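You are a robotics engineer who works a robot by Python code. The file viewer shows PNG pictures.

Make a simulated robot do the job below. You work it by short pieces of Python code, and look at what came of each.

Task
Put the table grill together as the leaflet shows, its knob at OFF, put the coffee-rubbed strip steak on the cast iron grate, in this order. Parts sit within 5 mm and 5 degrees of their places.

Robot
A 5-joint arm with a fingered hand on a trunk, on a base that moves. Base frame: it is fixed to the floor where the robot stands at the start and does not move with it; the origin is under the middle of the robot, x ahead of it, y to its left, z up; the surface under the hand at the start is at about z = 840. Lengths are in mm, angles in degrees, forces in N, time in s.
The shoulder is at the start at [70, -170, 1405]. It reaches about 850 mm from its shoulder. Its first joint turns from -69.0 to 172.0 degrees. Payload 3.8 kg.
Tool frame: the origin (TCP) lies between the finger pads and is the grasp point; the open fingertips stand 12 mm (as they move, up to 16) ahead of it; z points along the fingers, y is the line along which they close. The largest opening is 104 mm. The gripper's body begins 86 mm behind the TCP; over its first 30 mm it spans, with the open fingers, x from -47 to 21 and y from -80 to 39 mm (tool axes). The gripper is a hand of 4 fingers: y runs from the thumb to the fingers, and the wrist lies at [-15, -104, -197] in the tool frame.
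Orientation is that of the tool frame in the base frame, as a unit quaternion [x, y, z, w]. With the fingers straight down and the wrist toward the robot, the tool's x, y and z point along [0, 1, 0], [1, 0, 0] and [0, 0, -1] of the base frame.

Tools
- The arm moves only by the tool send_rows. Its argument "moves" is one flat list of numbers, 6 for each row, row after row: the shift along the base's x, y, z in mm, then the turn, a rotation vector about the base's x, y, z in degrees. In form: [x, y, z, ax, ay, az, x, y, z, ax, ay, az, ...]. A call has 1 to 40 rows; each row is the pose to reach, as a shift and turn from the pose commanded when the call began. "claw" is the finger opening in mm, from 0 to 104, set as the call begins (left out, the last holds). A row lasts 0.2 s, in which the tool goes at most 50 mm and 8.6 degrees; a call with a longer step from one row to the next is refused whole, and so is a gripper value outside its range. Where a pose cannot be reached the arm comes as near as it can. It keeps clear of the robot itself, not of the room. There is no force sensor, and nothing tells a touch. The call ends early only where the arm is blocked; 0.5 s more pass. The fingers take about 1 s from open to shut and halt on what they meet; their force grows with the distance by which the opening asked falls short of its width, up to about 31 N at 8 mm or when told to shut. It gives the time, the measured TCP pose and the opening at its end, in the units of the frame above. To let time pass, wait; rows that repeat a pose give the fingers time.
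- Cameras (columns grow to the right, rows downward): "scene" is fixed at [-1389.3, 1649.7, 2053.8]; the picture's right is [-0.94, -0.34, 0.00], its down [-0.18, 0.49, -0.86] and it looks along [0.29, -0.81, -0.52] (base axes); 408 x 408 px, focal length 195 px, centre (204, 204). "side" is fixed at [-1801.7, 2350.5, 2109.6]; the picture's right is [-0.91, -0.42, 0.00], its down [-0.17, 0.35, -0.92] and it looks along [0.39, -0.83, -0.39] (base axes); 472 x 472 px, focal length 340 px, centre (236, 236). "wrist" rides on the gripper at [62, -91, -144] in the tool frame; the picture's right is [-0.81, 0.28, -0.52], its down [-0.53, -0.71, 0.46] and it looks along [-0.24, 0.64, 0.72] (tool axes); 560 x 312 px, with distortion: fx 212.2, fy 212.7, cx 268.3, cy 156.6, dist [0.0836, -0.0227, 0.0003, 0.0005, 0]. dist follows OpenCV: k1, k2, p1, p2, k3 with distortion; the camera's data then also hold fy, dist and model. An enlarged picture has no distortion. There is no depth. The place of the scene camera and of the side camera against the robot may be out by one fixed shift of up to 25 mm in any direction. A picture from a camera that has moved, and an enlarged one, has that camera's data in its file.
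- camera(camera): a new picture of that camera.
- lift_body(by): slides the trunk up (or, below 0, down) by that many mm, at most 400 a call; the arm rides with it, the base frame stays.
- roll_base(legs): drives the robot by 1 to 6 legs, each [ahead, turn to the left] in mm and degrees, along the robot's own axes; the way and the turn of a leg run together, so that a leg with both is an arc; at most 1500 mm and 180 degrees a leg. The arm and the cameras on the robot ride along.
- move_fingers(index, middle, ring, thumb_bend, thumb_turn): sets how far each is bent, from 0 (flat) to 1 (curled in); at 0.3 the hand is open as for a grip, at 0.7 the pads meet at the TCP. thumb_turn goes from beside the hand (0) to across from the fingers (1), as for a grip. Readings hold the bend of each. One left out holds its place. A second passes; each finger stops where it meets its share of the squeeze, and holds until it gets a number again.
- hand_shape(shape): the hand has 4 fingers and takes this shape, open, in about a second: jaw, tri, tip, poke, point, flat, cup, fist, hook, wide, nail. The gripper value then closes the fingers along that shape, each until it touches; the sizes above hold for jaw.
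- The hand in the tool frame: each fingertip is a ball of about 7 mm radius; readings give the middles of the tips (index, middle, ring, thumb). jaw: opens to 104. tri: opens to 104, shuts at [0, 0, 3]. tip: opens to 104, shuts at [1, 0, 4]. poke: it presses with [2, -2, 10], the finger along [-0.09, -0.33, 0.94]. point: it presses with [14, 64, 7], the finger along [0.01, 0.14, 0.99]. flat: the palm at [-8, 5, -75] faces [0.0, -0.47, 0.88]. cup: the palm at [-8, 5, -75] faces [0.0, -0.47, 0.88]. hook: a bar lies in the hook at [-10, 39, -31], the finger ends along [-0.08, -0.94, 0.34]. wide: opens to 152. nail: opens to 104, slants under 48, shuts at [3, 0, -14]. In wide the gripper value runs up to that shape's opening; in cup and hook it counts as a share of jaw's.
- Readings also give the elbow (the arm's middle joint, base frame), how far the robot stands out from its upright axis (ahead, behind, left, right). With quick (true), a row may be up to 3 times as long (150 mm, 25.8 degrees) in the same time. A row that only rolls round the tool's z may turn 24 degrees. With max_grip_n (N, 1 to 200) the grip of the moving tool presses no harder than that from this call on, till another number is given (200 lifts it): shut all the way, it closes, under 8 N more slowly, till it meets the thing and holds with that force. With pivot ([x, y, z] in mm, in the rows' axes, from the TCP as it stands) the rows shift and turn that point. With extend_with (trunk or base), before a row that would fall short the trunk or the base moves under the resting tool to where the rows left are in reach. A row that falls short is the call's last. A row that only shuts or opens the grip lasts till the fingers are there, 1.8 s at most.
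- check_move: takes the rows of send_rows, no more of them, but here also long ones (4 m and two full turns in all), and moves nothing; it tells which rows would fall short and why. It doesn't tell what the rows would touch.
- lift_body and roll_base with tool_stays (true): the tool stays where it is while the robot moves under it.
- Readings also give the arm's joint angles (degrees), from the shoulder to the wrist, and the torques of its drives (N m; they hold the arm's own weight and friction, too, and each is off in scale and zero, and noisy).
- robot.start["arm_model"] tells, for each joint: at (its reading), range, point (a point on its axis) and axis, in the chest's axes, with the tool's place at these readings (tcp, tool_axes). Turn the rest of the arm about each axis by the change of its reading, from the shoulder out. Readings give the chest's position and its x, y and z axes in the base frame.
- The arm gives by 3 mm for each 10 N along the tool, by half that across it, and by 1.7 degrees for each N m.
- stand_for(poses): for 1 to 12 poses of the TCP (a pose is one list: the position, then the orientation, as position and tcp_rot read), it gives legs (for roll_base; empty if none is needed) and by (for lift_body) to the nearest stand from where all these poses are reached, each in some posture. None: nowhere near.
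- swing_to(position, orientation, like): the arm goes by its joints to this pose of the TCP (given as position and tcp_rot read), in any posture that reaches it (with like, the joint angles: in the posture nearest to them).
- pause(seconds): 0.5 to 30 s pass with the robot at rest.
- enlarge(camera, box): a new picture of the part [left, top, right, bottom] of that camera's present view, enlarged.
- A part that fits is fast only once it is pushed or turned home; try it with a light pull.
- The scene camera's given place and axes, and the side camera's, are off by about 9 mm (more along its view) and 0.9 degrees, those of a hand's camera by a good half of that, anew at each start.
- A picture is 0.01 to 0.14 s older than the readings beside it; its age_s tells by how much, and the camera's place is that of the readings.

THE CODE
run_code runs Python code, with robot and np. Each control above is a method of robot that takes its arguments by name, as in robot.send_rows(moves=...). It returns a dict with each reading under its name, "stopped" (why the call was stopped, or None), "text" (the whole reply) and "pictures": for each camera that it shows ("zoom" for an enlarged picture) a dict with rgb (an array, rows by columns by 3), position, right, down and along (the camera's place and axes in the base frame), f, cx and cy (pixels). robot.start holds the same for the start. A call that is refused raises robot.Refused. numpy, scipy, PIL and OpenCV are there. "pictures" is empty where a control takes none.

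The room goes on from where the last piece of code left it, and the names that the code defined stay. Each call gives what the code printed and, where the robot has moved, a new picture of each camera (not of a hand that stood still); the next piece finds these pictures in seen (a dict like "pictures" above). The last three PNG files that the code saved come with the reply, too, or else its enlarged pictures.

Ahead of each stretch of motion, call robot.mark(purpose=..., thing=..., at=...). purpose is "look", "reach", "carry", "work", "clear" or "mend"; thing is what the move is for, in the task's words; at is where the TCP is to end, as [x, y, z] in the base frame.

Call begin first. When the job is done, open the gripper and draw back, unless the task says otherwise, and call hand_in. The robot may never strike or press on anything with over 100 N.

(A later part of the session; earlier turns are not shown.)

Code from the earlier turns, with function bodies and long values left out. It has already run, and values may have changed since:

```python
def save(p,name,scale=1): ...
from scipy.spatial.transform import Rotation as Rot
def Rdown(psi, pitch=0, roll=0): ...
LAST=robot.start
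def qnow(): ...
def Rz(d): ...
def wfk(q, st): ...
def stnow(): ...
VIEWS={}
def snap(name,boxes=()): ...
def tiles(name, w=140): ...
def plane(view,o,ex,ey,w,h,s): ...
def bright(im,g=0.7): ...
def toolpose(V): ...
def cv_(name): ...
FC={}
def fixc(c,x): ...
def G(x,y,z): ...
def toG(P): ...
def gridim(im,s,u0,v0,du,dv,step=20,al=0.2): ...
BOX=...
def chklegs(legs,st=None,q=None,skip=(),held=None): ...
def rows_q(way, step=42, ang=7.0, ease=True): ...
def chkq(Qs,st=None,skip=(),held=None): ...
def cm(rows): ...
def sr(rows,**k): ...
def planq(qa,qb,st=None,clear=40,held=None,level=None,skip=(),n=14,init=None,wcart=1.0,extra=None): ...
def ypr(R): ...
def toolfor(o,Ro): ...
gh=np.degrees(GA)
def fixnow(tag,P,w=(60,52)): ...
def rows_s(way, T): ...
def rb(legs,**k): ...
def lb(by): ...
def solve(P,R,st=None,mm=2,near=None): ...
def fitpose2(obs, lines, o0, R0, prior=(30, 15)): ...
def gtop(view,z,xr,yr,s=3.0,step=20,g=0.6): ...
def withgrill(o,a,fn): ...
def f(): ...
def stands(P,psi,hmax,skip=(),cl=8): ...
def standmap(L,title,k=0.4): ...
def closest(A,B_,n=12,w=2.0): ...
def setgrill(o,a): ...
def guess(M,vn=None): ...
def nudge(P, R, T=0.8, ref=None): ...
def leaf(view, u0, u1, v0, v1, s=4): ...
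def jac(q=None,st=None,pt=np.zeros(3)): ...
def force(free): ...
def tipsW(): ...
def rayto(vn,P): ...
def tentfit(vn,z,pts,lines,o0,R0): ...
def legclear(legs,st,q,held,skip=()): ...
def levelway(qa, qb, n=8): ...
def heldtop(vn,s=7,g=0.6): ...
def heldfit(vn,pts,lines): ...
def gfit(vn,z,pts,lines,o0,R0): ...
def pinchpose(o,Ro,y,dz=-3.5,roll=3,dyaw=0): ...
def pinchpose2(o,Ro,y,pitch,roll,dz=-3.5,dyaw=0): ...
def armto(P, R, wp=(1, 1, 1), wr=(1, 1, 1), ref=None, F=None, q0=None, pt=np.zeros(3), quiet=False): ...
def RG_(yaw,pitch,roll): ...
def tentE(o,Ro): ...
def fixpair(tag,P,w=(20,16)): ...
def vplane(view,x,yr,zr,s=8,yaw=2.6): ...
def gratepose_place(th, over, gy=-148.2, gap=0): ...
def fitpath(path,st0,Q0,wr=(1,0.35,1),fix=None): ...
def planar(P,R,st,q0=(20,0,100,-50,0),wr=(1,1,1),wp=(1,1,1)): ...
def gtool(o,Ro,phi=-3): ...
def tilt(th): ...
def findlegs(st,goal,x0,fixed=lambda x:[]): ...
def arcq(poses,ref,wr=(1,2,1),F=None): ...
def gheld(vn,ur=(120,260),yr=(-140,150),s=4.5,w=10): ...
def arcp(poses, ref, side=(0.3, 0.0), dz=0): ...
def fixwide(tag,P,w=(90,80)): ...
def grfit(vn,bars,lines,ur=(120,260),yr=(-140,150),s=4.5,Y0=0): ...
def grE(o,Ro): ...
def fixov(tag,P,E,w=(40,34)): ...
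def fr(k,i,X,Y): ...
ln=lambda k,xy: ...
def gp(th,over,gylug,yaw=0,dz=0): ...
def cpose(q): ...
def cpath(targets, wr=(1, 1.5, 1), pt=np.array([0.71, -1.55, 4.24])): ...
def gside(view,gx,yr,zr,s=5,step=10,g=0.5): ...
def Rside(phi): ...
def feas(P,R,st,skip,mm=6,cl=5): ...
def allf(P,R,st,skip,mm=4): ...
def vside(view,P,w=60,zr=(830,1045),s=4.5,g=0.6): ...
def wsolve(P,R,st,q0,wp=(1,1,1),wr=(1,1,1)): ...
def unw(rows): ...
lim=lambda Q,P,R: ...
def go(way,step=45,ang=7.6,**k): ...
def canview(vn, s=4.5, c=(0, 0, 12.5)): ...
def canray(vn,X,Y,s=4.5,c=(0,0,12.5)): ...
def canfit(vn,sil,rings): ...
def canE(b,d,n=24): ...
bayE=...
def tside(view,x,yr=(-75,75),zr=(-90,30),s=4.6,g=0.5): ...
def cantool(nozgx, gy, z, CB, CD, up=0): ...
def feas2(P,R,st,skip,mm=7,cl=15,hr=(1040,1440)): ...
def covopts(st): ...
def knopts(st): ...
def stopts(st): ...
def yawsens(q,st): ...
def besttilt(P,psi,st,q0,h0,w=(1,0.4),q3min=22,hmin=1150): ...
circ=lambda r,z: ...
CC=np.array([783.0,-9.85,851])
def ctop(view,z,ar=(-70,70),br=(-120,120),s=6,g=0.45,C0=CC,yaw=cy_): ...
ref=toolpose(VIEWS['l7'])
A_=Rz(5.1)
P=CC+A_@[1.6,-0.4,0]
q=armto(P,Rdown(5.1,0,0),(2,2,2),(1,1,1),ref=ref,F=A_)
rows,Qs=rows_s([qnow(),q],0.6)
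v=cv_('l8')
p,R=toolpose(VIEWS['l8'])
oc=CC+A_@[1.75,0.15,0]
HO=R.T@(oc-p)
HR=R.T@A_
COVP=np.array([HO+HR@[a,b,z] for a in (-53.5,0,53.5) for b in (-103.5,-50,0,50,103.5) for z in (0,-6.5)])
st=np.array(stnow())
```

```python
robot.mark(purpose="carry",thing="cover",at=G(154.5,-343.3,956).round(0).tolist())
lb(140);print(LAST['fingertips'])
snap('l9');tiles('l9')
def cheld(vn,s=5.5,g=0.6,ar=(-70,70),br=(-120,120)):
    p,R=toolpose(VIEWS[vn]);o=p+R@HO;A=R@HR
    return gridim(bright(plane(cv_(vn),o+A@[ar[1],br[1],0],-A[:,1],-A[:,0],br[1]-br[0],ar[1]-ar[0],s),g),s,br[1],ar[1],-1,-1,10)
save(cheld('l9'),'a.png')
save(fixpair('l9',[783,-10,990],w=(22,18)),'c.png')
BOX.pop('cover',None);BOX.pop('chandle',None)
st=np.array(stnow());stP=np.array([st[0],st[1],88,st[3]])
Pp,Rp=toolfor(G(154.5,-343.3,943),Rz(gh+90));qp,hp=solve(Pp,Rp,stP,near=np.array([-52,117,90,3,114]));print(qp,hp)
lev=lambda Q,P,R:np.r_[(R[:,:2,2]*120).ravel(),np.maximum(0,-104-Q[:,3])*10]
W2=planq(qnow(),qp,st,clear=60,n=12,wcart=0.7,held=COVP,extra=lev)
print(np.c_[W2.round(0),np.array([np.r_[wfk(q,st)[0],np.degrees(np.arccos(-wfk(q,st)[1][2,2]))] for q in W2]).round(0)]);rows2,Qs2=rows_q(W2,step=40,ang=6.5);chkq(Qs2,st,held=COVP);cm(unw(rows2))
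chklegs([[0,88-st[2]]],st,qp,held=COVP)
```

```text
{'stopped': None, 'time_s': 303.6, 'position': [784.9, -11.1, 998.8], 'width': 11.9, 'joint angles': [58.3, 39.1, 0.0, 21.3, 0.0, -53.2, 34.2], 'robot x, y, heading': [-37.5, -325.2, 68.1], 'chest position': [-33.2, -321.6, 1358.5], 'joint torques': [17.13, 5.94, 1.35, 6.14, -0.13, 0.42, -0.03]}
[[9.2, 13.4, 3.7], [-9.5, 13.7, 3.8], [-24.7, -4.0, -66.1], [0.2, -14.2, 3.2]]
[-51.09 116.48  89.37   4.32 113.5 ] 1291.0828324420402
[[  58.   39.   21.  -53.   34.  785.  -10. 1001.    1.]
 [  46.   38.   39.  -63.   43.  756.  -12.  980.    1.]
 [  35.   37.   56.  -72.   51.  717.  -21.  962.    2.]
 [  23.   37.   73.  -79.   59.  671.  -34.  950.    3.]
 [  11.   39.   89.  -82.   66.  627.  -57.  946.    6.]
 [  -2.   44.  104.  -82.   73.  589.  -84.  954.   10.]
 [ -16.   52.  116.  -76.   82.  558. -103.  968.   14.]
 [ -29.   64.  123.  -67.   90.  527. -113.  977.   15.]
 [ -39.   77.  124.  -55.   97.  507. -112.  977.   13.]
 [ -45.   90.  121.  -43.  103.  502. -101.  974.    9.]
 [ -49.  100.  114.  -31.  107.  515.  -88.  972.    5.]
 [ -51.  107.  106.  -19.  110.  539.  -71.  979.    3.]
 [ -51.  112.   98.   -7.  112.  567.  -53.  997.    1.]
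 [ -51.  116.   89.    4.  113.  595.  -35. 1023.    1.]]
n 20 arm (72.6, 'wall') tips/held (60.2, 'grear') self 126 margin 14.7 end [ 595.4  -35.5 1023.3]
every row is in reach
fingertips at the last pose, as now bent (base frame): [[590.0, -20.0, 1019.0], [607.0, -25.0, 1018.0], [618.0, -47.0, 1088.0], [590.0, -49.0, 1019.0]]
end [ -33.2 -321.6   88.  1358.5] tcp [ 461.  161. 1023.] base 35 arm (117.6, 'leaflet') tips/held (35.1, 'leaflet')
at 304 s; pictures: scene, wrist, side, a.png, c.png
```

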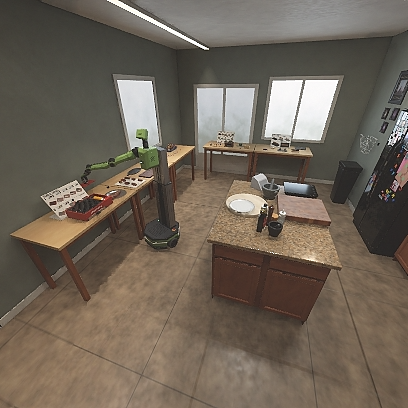

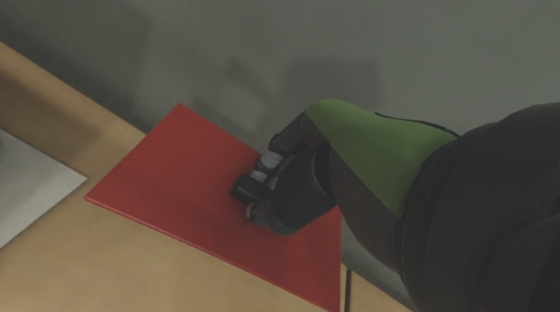

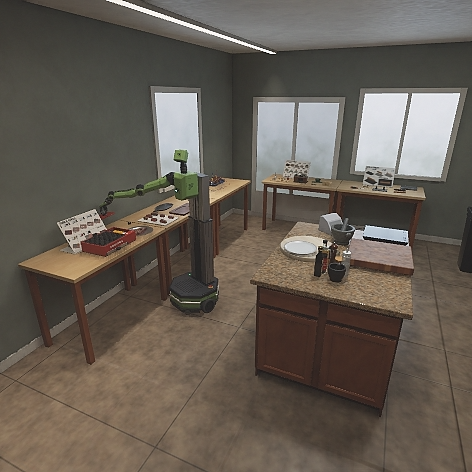

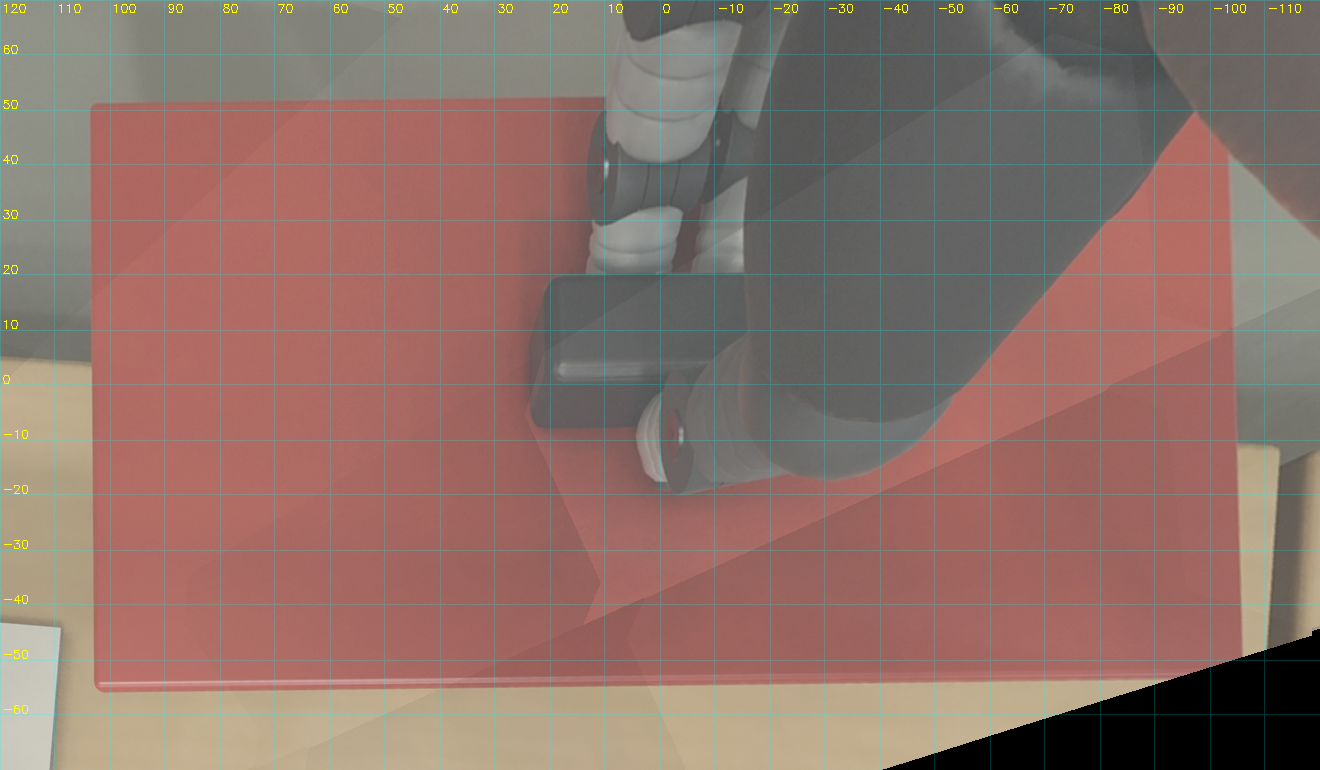

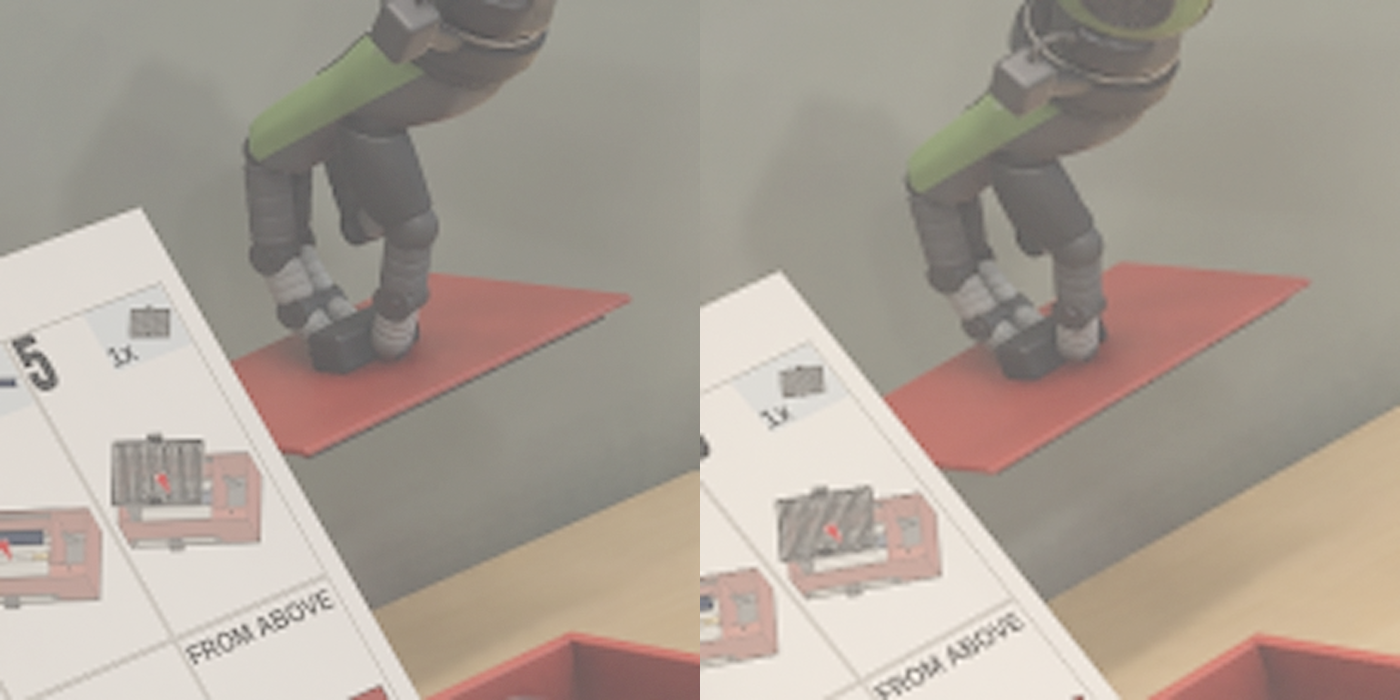

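```python
robot.mark(purpose="carry",thing="cover",at=G(154.5,-343.3,956).round(0).tolist())
Qs=go(W2,step=42,ang=7)
st=np.array(stnow());chklegs([[0,88-st[2]]],st,held=COVP)
rb([[0,88-st[2]]]);print(LAST['fingertips'])
snap('m0');tiles('m0')
save(cheld('m0'),'a.png')
save(gtop(cv_('m0'),940,(-20,280),(-430,-250),s=4,step=10),'b.png')
save(fixpair('m0',G(150,-344,990),w=(34,28)),'c.png')
```

```text
{'stopped': None, 'time_s': 307.9, 'position': [595.2, -37.9, 1023.5], 'width': 11.7, 'joint angles': [-51.3, 116.2, 0.0, 89.3, 0.0, 4.4, 113.0], 'robot x, y, heading': [-37.5, -325.2, 68.1], 'chest position': [-33.8, -322.3, 1361.5], 'joint torques': [12.08, 6.72, 1.53, -1.83, -0.12, -0.51, -0.01]}
end [ -33.8 -322.3   88.  1361.5] tcp [ 461.  158. 1024.] base 36 arm (119.5, 'leaflet') tips/held (36.7, 'leaflet')
{'stopped': None, 'time_s': 309.8, 'position': [460.3, 160.4, 1022.7], 'width': 11.6, 'joint angles': [-51.3, 116.2, 0.0, 89.4, 0.0, 4.2, 113.0], 'robot x, y, heading': [-32.6, -321.8, 88.3], 'chest position': [-34.7, -321.4, 1361.1], 'joint torques': [12.0, 7.34, 1.54, -1.93, -0.16, -0.45, 0.03]}
[[9.2, 13.4, 3.7], [-9.5, 12.8, 3.7], [-24.7, -4.0, -66.1], [0.4, -13.9, 2.0]]
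at 310 s; pictures: scene, wrist, side, a.png, b.png, c.png
```

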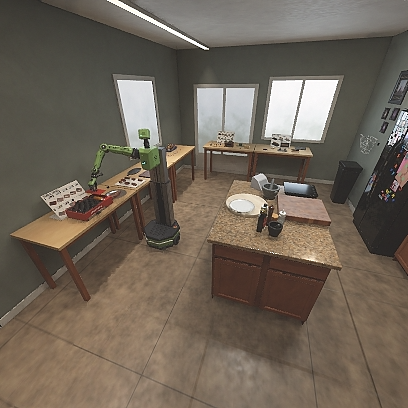

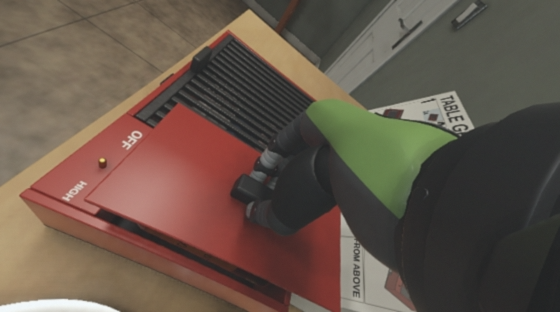

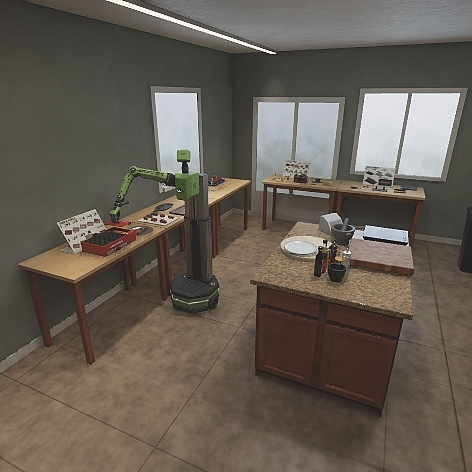

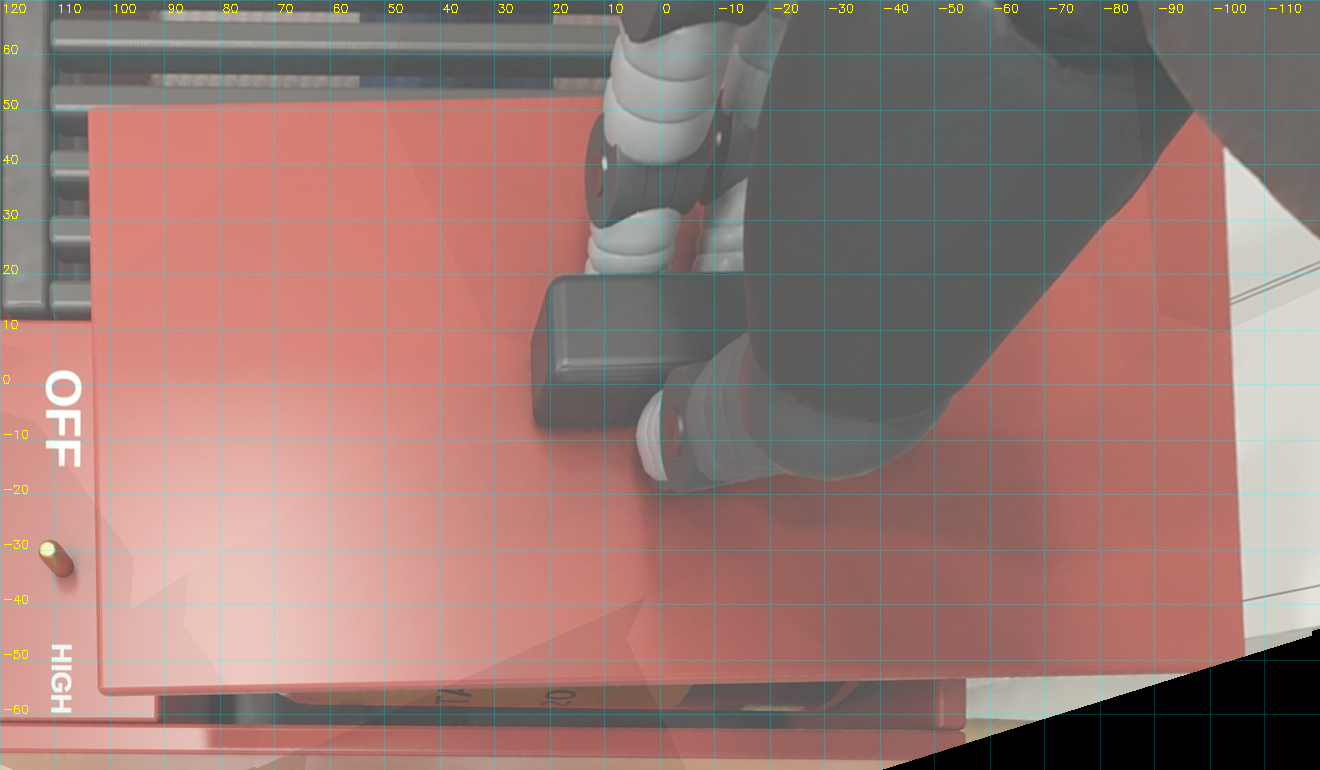

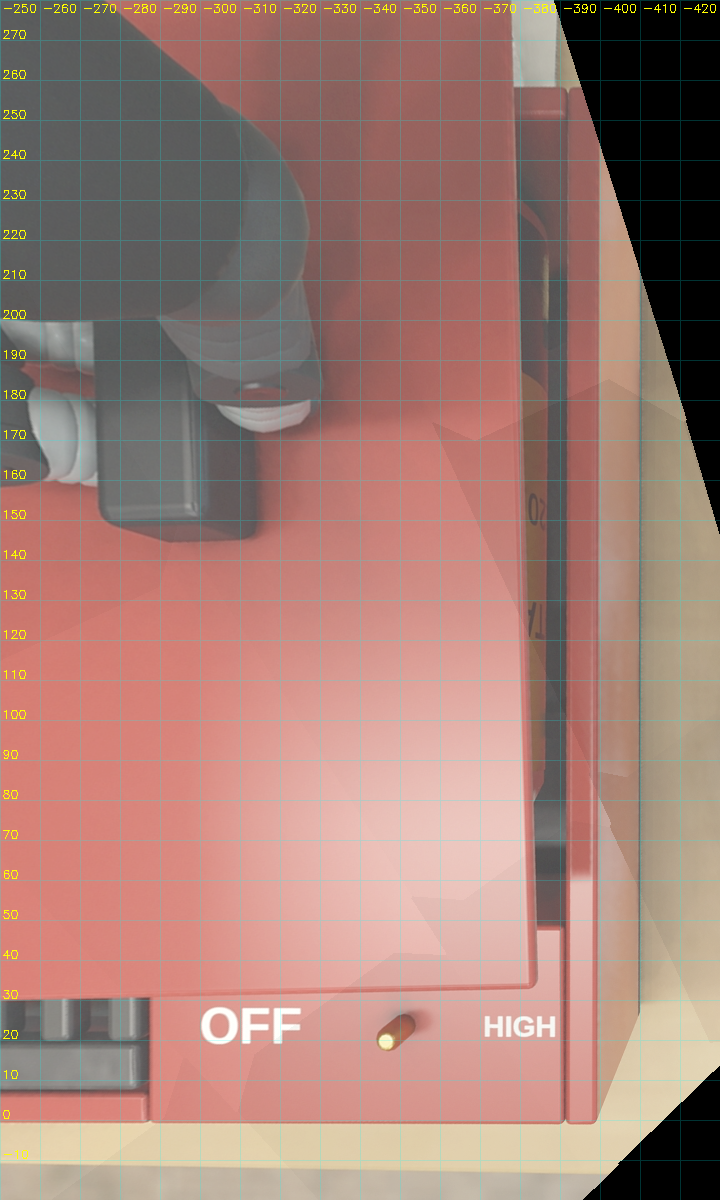

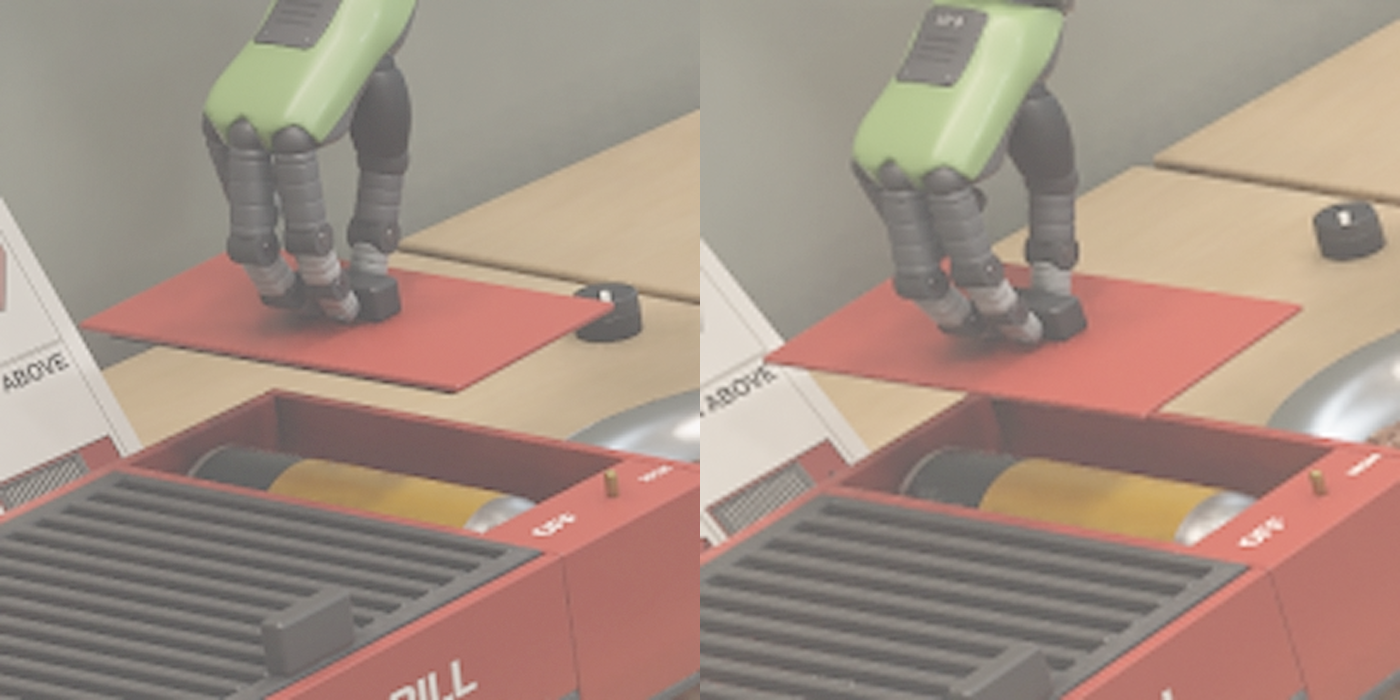

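```python
def covfit(vn,pts,s=5.5):
    p,R=toolpose(VIEWS[vn]);o=p+R@HO;A=R@HR
    ry=lambda X,Y:rayto(vn,o+A@[70-Y/s,120-X/s,0])
    obs=[(np.array([53.5,103.5,0]),ry(*pts[0]),0.3),(np.array([-53.5,103.5,0]),ry(*pts[1]),0.3)]
    ls=[(np.array([53.5,0,0]),(0,1,0),ry(*pts[2]),0.2),(np.array([-53.5,0,0]),(0,1,0),ry(*pts[3]),0.2),(np.array([0,-103.5,0]),(1,0,0),ry(*pts[4]),0.2),(np.array([0,-103.5,0]),(1,0,0),ry(*pts[5]),0.2)]
    o2,A2=fitpose2(obs,ls,o,A)
    print('centre G',toG(o2).round(1),'rot err (gx,gy,z)',(Rz(-gh)@np.degrees(Rot.from_matrix(A2@Rz(gh+90).T).as_rotvec())).round(2),'in tool',(R.T@(o2-p)).round(1))
    return R.T@(o2-p),R.T@A2
HOn,HRn=covfit('m0',[(89,108),(99,691),(600,98),(1150,671),(1223,150),(1245,650)])
p,R=toolpose(VIEWS['m0']);o2=p+R@HOn;A2=R@HRn
def covE(o,A):
    c=[o+A@[a,b,0] for a,b in ((53.5,103.5),(-53.5,103.5),(-53.5,-103.5),(53.5,-103.5))];return [(c[i],c[(i+1)%4]) for i in range(4)]
save(fixov('m0b',G(150,-344,990),covE(o2,A2)+bayE,w=(34,28)),'a.png')
```

```text
res [0.5 0.5] [ 0.4 -0.4 -0.2  0.2] sd [0.28 0.2  0.29 0.21 0.25 0.12]
centre G [ 155.1 -343.9 1011. ] rot err (gx,gy,z) [-1.37  0.02  1.52] in tool [-0.4 -0.5 12.2]
at 310 s; pictures: a.png
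```

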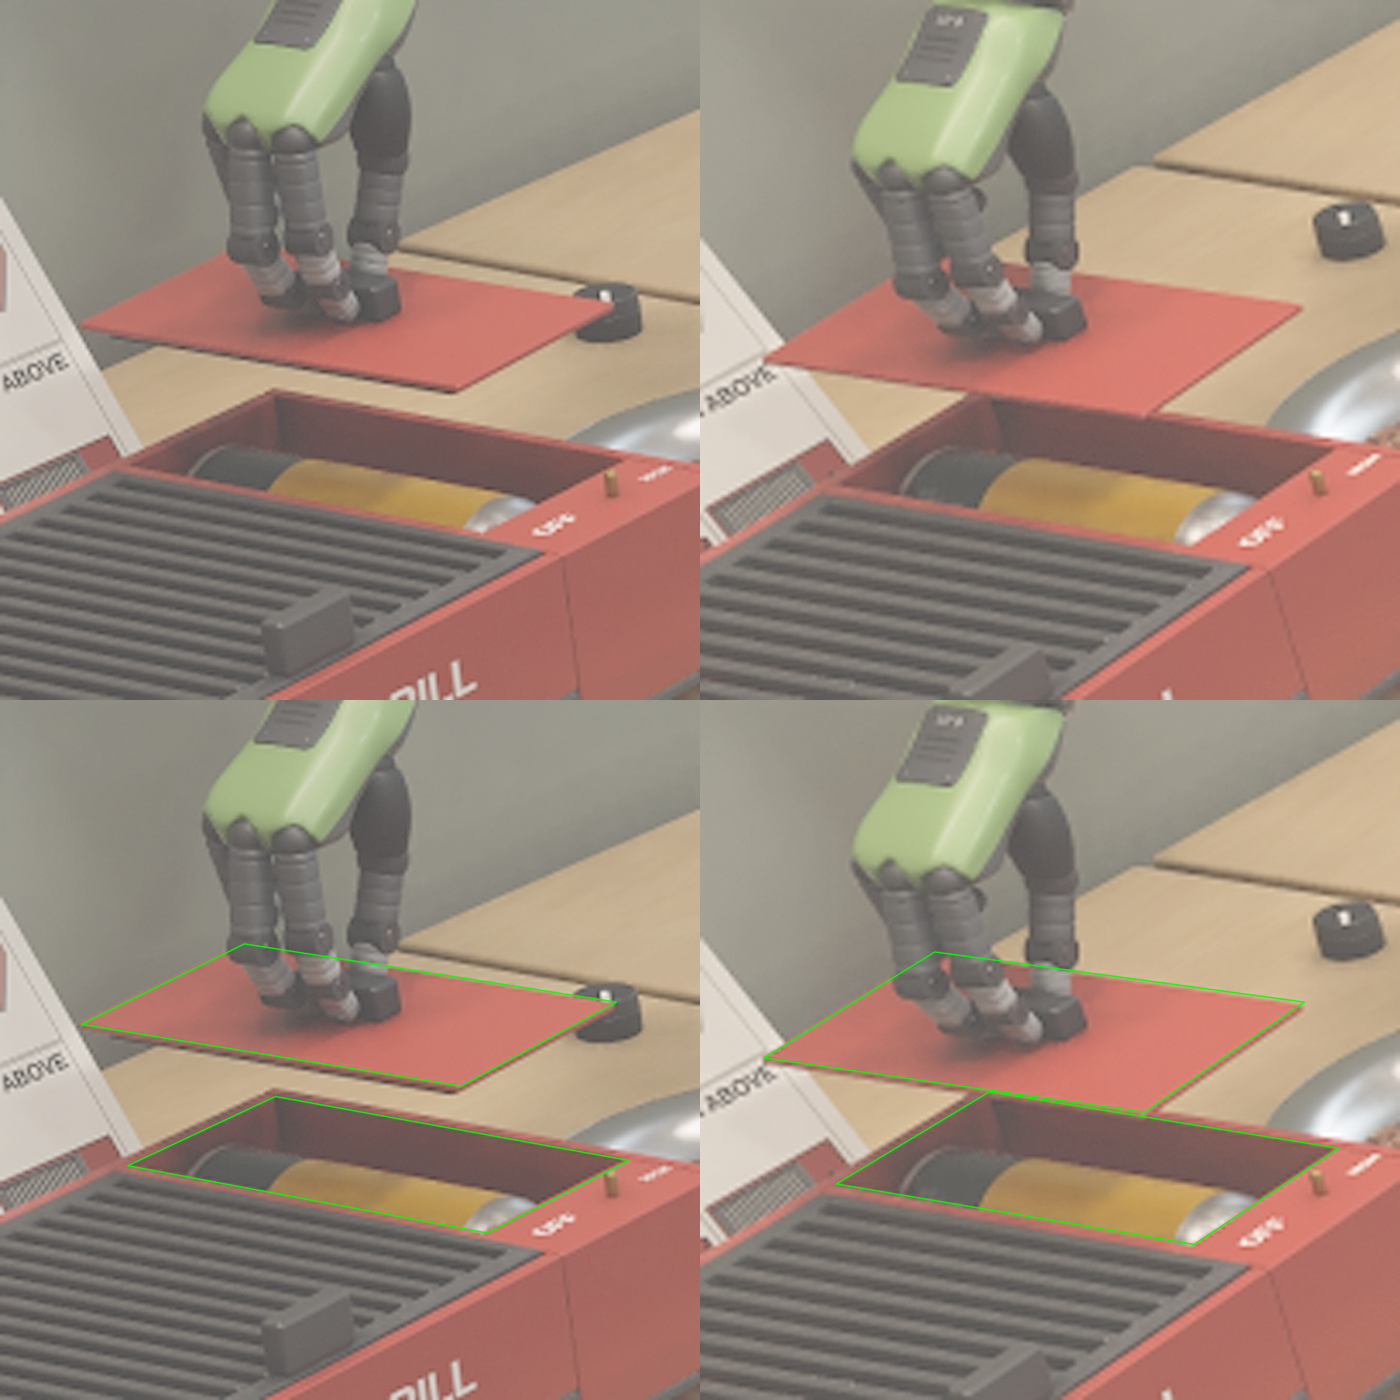

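```python
HO,HR=HOn.copy(),HRn.copy();ref=toolpose(VIEWS['m0'])
P,Rt=toolfor(G(154.0,-343.5,951),Rz(gh+90))
q,dh=nudge(P,Rt,ref=ref);print(dh)
rows,Qs=rows_s([qnow(),q],0.6);print(rows.round(1))
robot.mark(purpose="carry",thing="cover",at=G(154.5,-343.3,956).round(0).tolist())
sr(rows);lb(dh);print(LAST['fingertips'])
snap('m1');tiles('m1')
save(cheld('m1'),'a.png')
save(gtop(cv_('m1'),940,(-20,280),(-430,-250),s=4,step=10),'b.png')
save(fixpair('m1',G(150,-344,950),w=(34,28)),'c.png')
```

```text
q [-50.4 115.   91.    1.6 113. ] tool z will change by 0.6
-60.52111682017994
[[-0.3  0.1  0.2  0.4  0.  -0.4]
 [-0.8  0.2  0.6  1.   0.  -1.1]
 [-1.1  0.2  0.8  1.4  0.  -1.5]]
{'stopped': None, 'time_s': 310.8, 'position': [459.7, 159.6, 1025.1], 'width': 11.6, 'joint angles': [-50.4, 114.9, 0.0, 90.9, 0.0, 1.8, 112.9], 'robot x, y, heading': [-32.6, -321.8, 88.3], 'chest position': [-33.9, -321.4, 1362.8], 'joint torques': [11.44, 7.49, 1.48, -1.72, -0.16, -0.49, 0.0]}
{'stopped': None, 'time_s': 312.1, 'position': [460.5, 160.8, 965.3], 'width': 11.6, 'joint angles': [-50.2, 115.0, 0.0, 90.8, 0.0, 2.0, 112.9], 'robot x, y, heading': [-32.6, -321.8, 88.3], 'chest position': [-33.1, -322.0, 1300.8], 'joint torques': [10.83, 6.86, 1.58, -1.68, -0.16, -0.53, -0.02]}
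[[10.0, 11.8, 4.4], [-9.5, 12.8, 3.7], [-24.7, -4.0, -66.1], [0.4, -13.9, 2.0]]
at 312 s; pictures: scene, wrist, side, a.png, b.png, c.png
```

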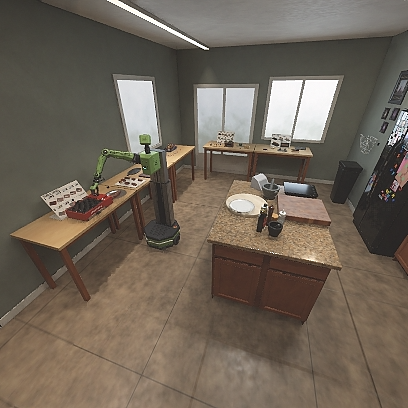

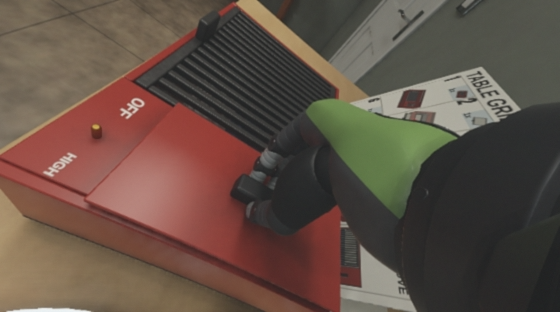

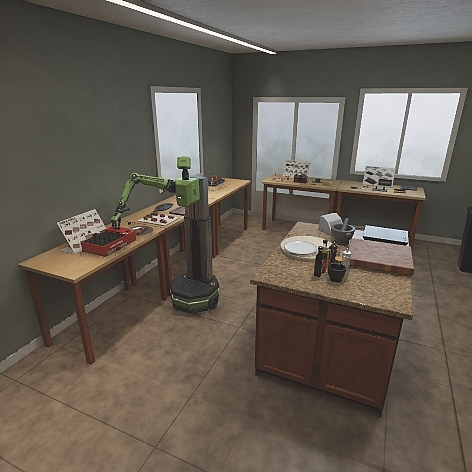

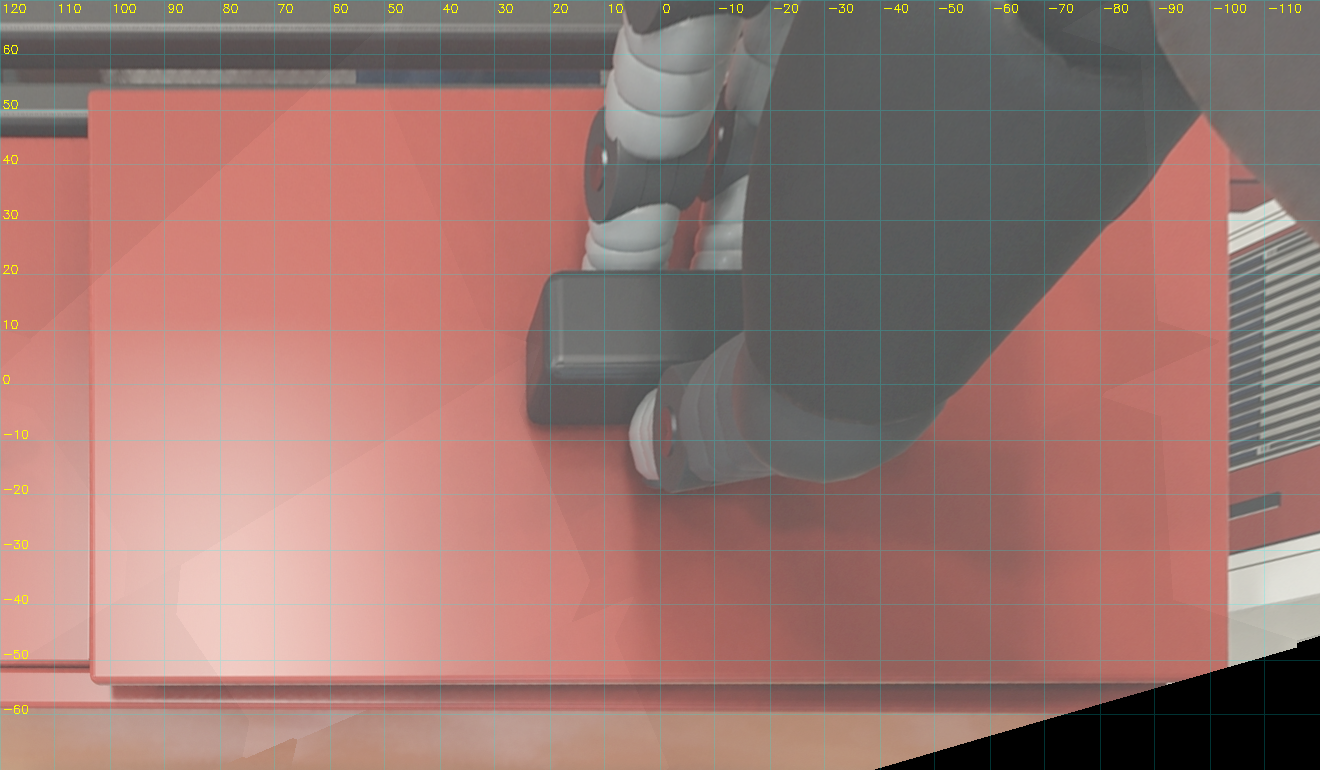

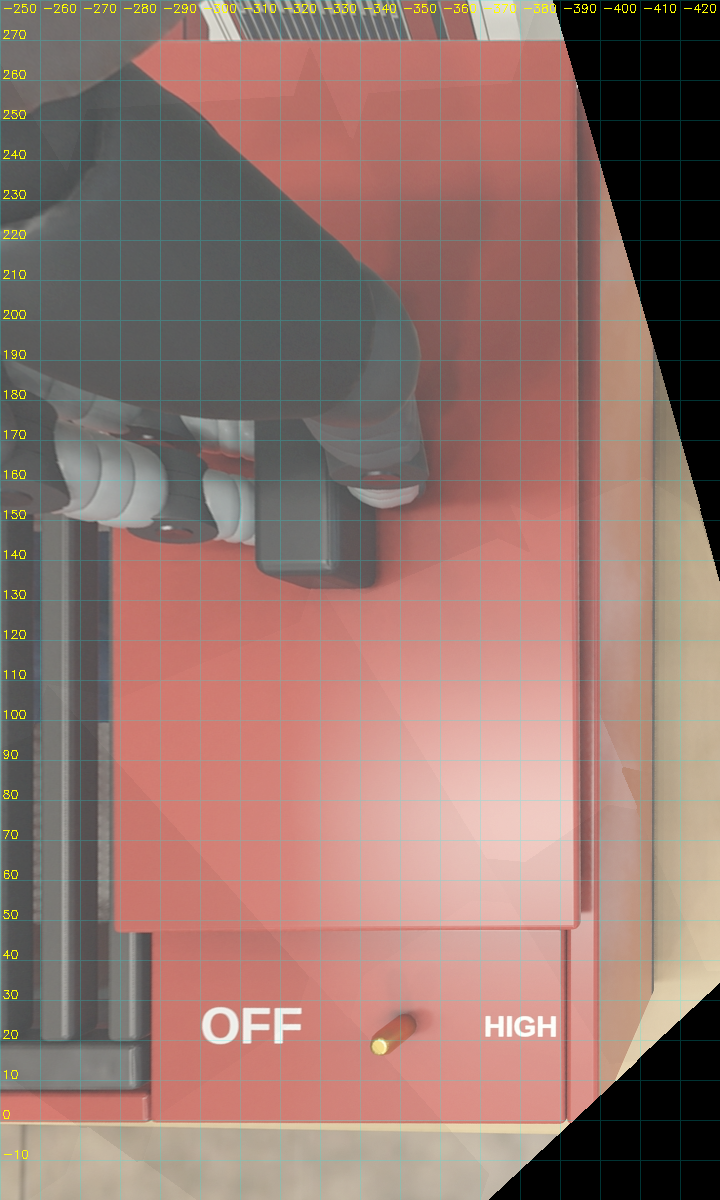

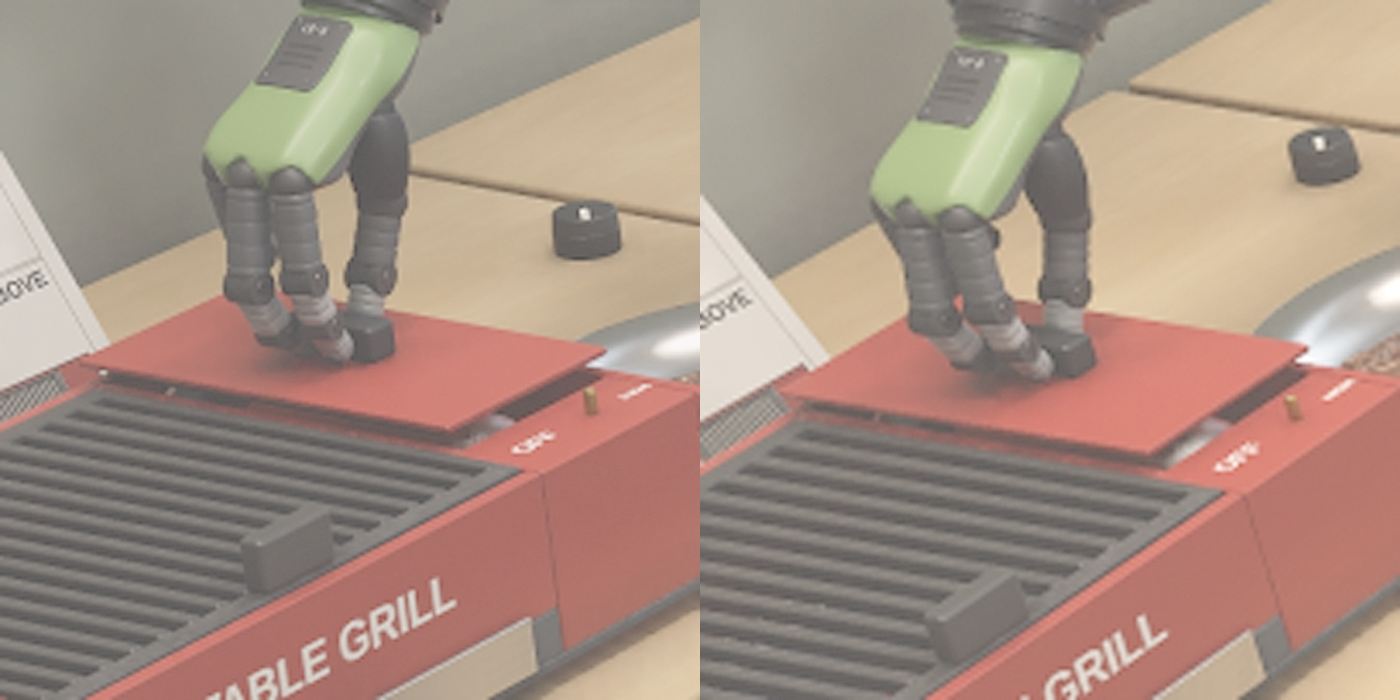

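```python
HOn,HRn=covfit('m1',[(89,91),(91,679),(600,88),(1100,679),(1229,160),(1228,650)])
print(toG(toolpose(VIEWS['m1'])[0]))
```

```text
res [0.6 0.5] [ 0.6 -0.4 -0.3  0.2] sd [0.28 0.21 0.29 0.22 0.25 0.12]
centre G [ 154.3 -343.4  952.3] rot err (gx,gy,z) [0.33 0.06 0.22] in tool [-0.2 -0.3 12.2]
[ 154.24 -343.37  964.5 ]
at 312 s; pictures: none, as the robot has not moved
```

```python
HO,HR=HOn.copy(),HRn.copy()
robot.mark(purpose="carry",thing="cover",at=G(154.5,-343.3,955).round(0).tolist())
lb(-10.5);print(LAST['fingertips'])
snap('m2');tiles('m2');print(toG(toolpose(VIEWS['m2'])[0]))
save(gtop(cv_('m2'),940,(-20,280),(-430,-250),s=4,step=10),'b.png')
save(fixpair('m2',G(150,-344,950),w=(30,25)),'c.png')
```

```text
{'stopped': None, 'time_s': 312.9, 'position': [459.6, 160.2, 956.6], 'width': 11.7, 'joint angles': [-50.3, 115.2, 0.0, 90.7, 0.0, 2.1, 113.1], 'robot x, y, heading': [-32.6, -321.8, 88.3], 'chest position': [-34.7, -321.4, 1290.9], 'joint torques': [8.63, 7.11, 1.5, -1.68, -0.14, -0.39, 0.01]}
[[9.0, 12.3, 4.0], [-9.5, 12.8, 3.7], [-24.7, -4.0, -66.1], [0.1, -14.1, 2.6]]
[ 153.85 -344.12  956.43]
at 313 s; pictures: scene, wrist, side, b.png, c.png
```

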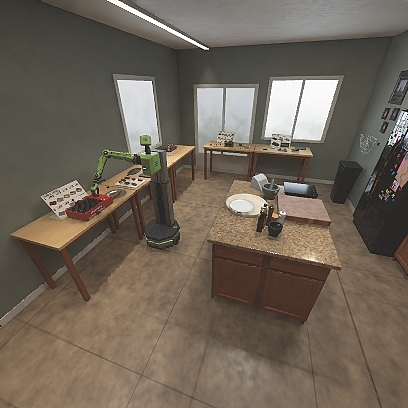

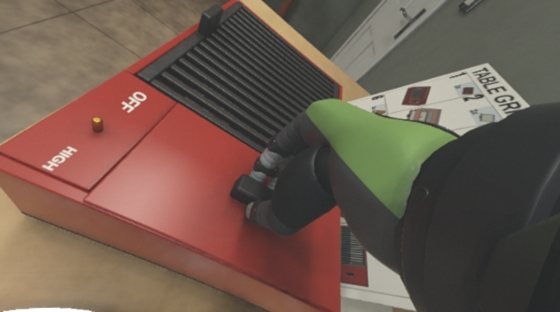

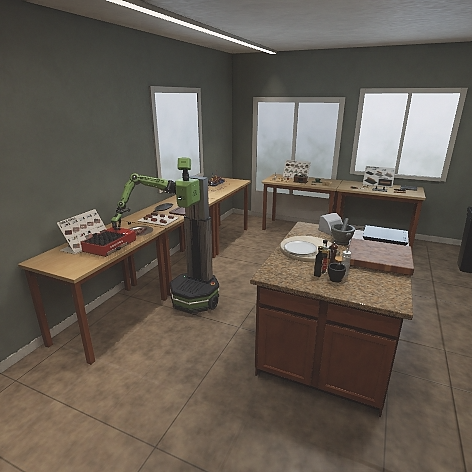

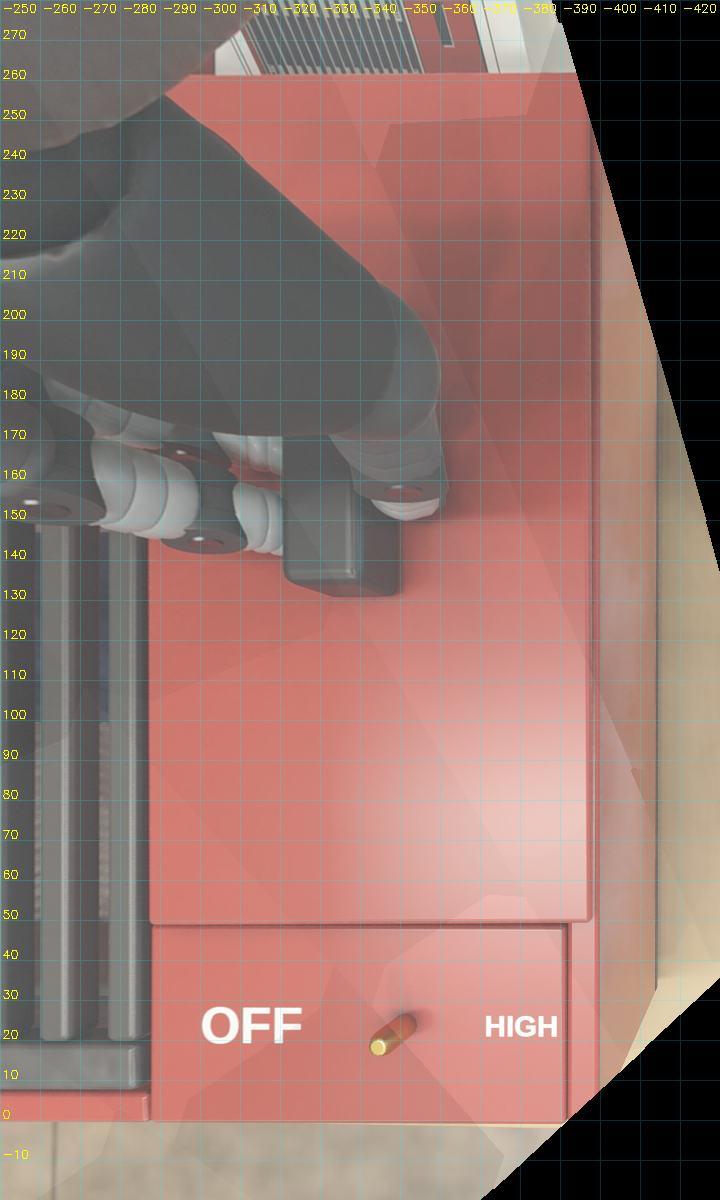

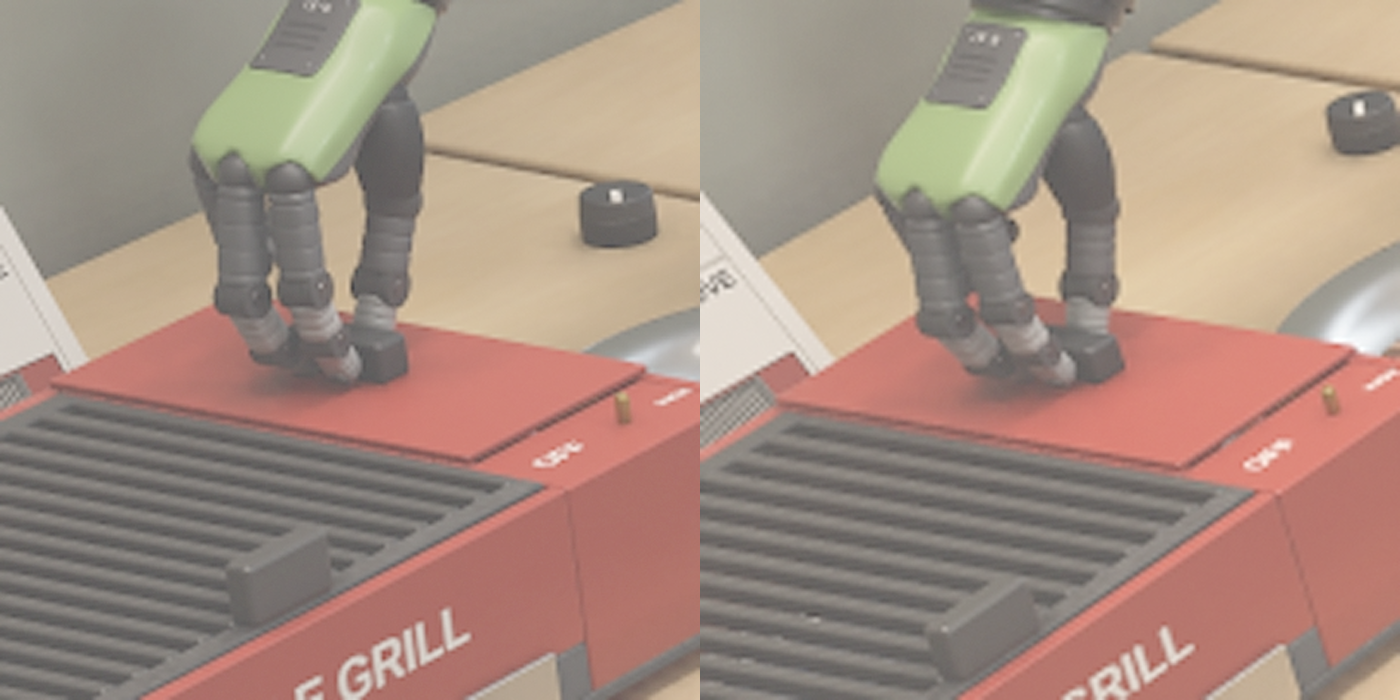

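```python
robot.mark(purpose="clear",thing="cover",at=[460,160,1040])
sr([[0,0,0.3,0,0,0]],claw=50)
lb(85)
snap('m3');tiles('m3')
save(np.hstack([gtop(cv_('m3'),940,(-20,280),(-430,-250),s=3.6,step=10),gtop(cv_('m3'),943,(-20,280),(-430,-250),s=3.6,step=10)]),'b.png')
save(fixpair('m3',G(150,-344,950),w=(30,25)),'c.png')
fixnow('m3k',[[672,-219,855]],(7,6));S=fixc(VIEWS['Sm3k']['tiles'][0],FC['side']);C=fixc(VIEWS['Cm3k']['tiles'][0],FC['scene'])
save(np.hstack([vside(S,[672,-219,0],w=25,zr=(830,875),s=12),vside(C,[672,-219,0],w=25,zr=(830,875),s=12)]),'a.png')
```

```text
{'stopped': None, 'time_s': 315.8, 'position': [459.5, 160.4, 956.5], 'width': 48.9, 'joint angles': [-50.7, 115.8, 0.0, 90.3, 0.0, 2.6, 113.8], 'robot x, y, heading': [-32.6, -321.8, 88.3], 'chest position': [-34.2, -322.7, 1291.2], 'joint torques': [8.99, 5.59, 1.46, -1.07, -0.12, -0.66, -0.1]}
{'stopped': None, 'time_s': 317.3, 'position': [460.0, 161.2, 1037.8], 'width': 49.0, 'joint angles': [-50.2, 114.9, 0.0, 90.9, 0.0, 1.8, 112.9], 'robot x, y, heading': [-32.6, -321.8, 88.3], 'chest position': [-34.2, -321.4, 1375.8], 'joint torques': [10.46, 7.54, 1.45, -1.82, -0.17, -0.33, 0.03]}
at 317 s; pictures: scene, wrist, side, b.png, c.png, a.png
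```

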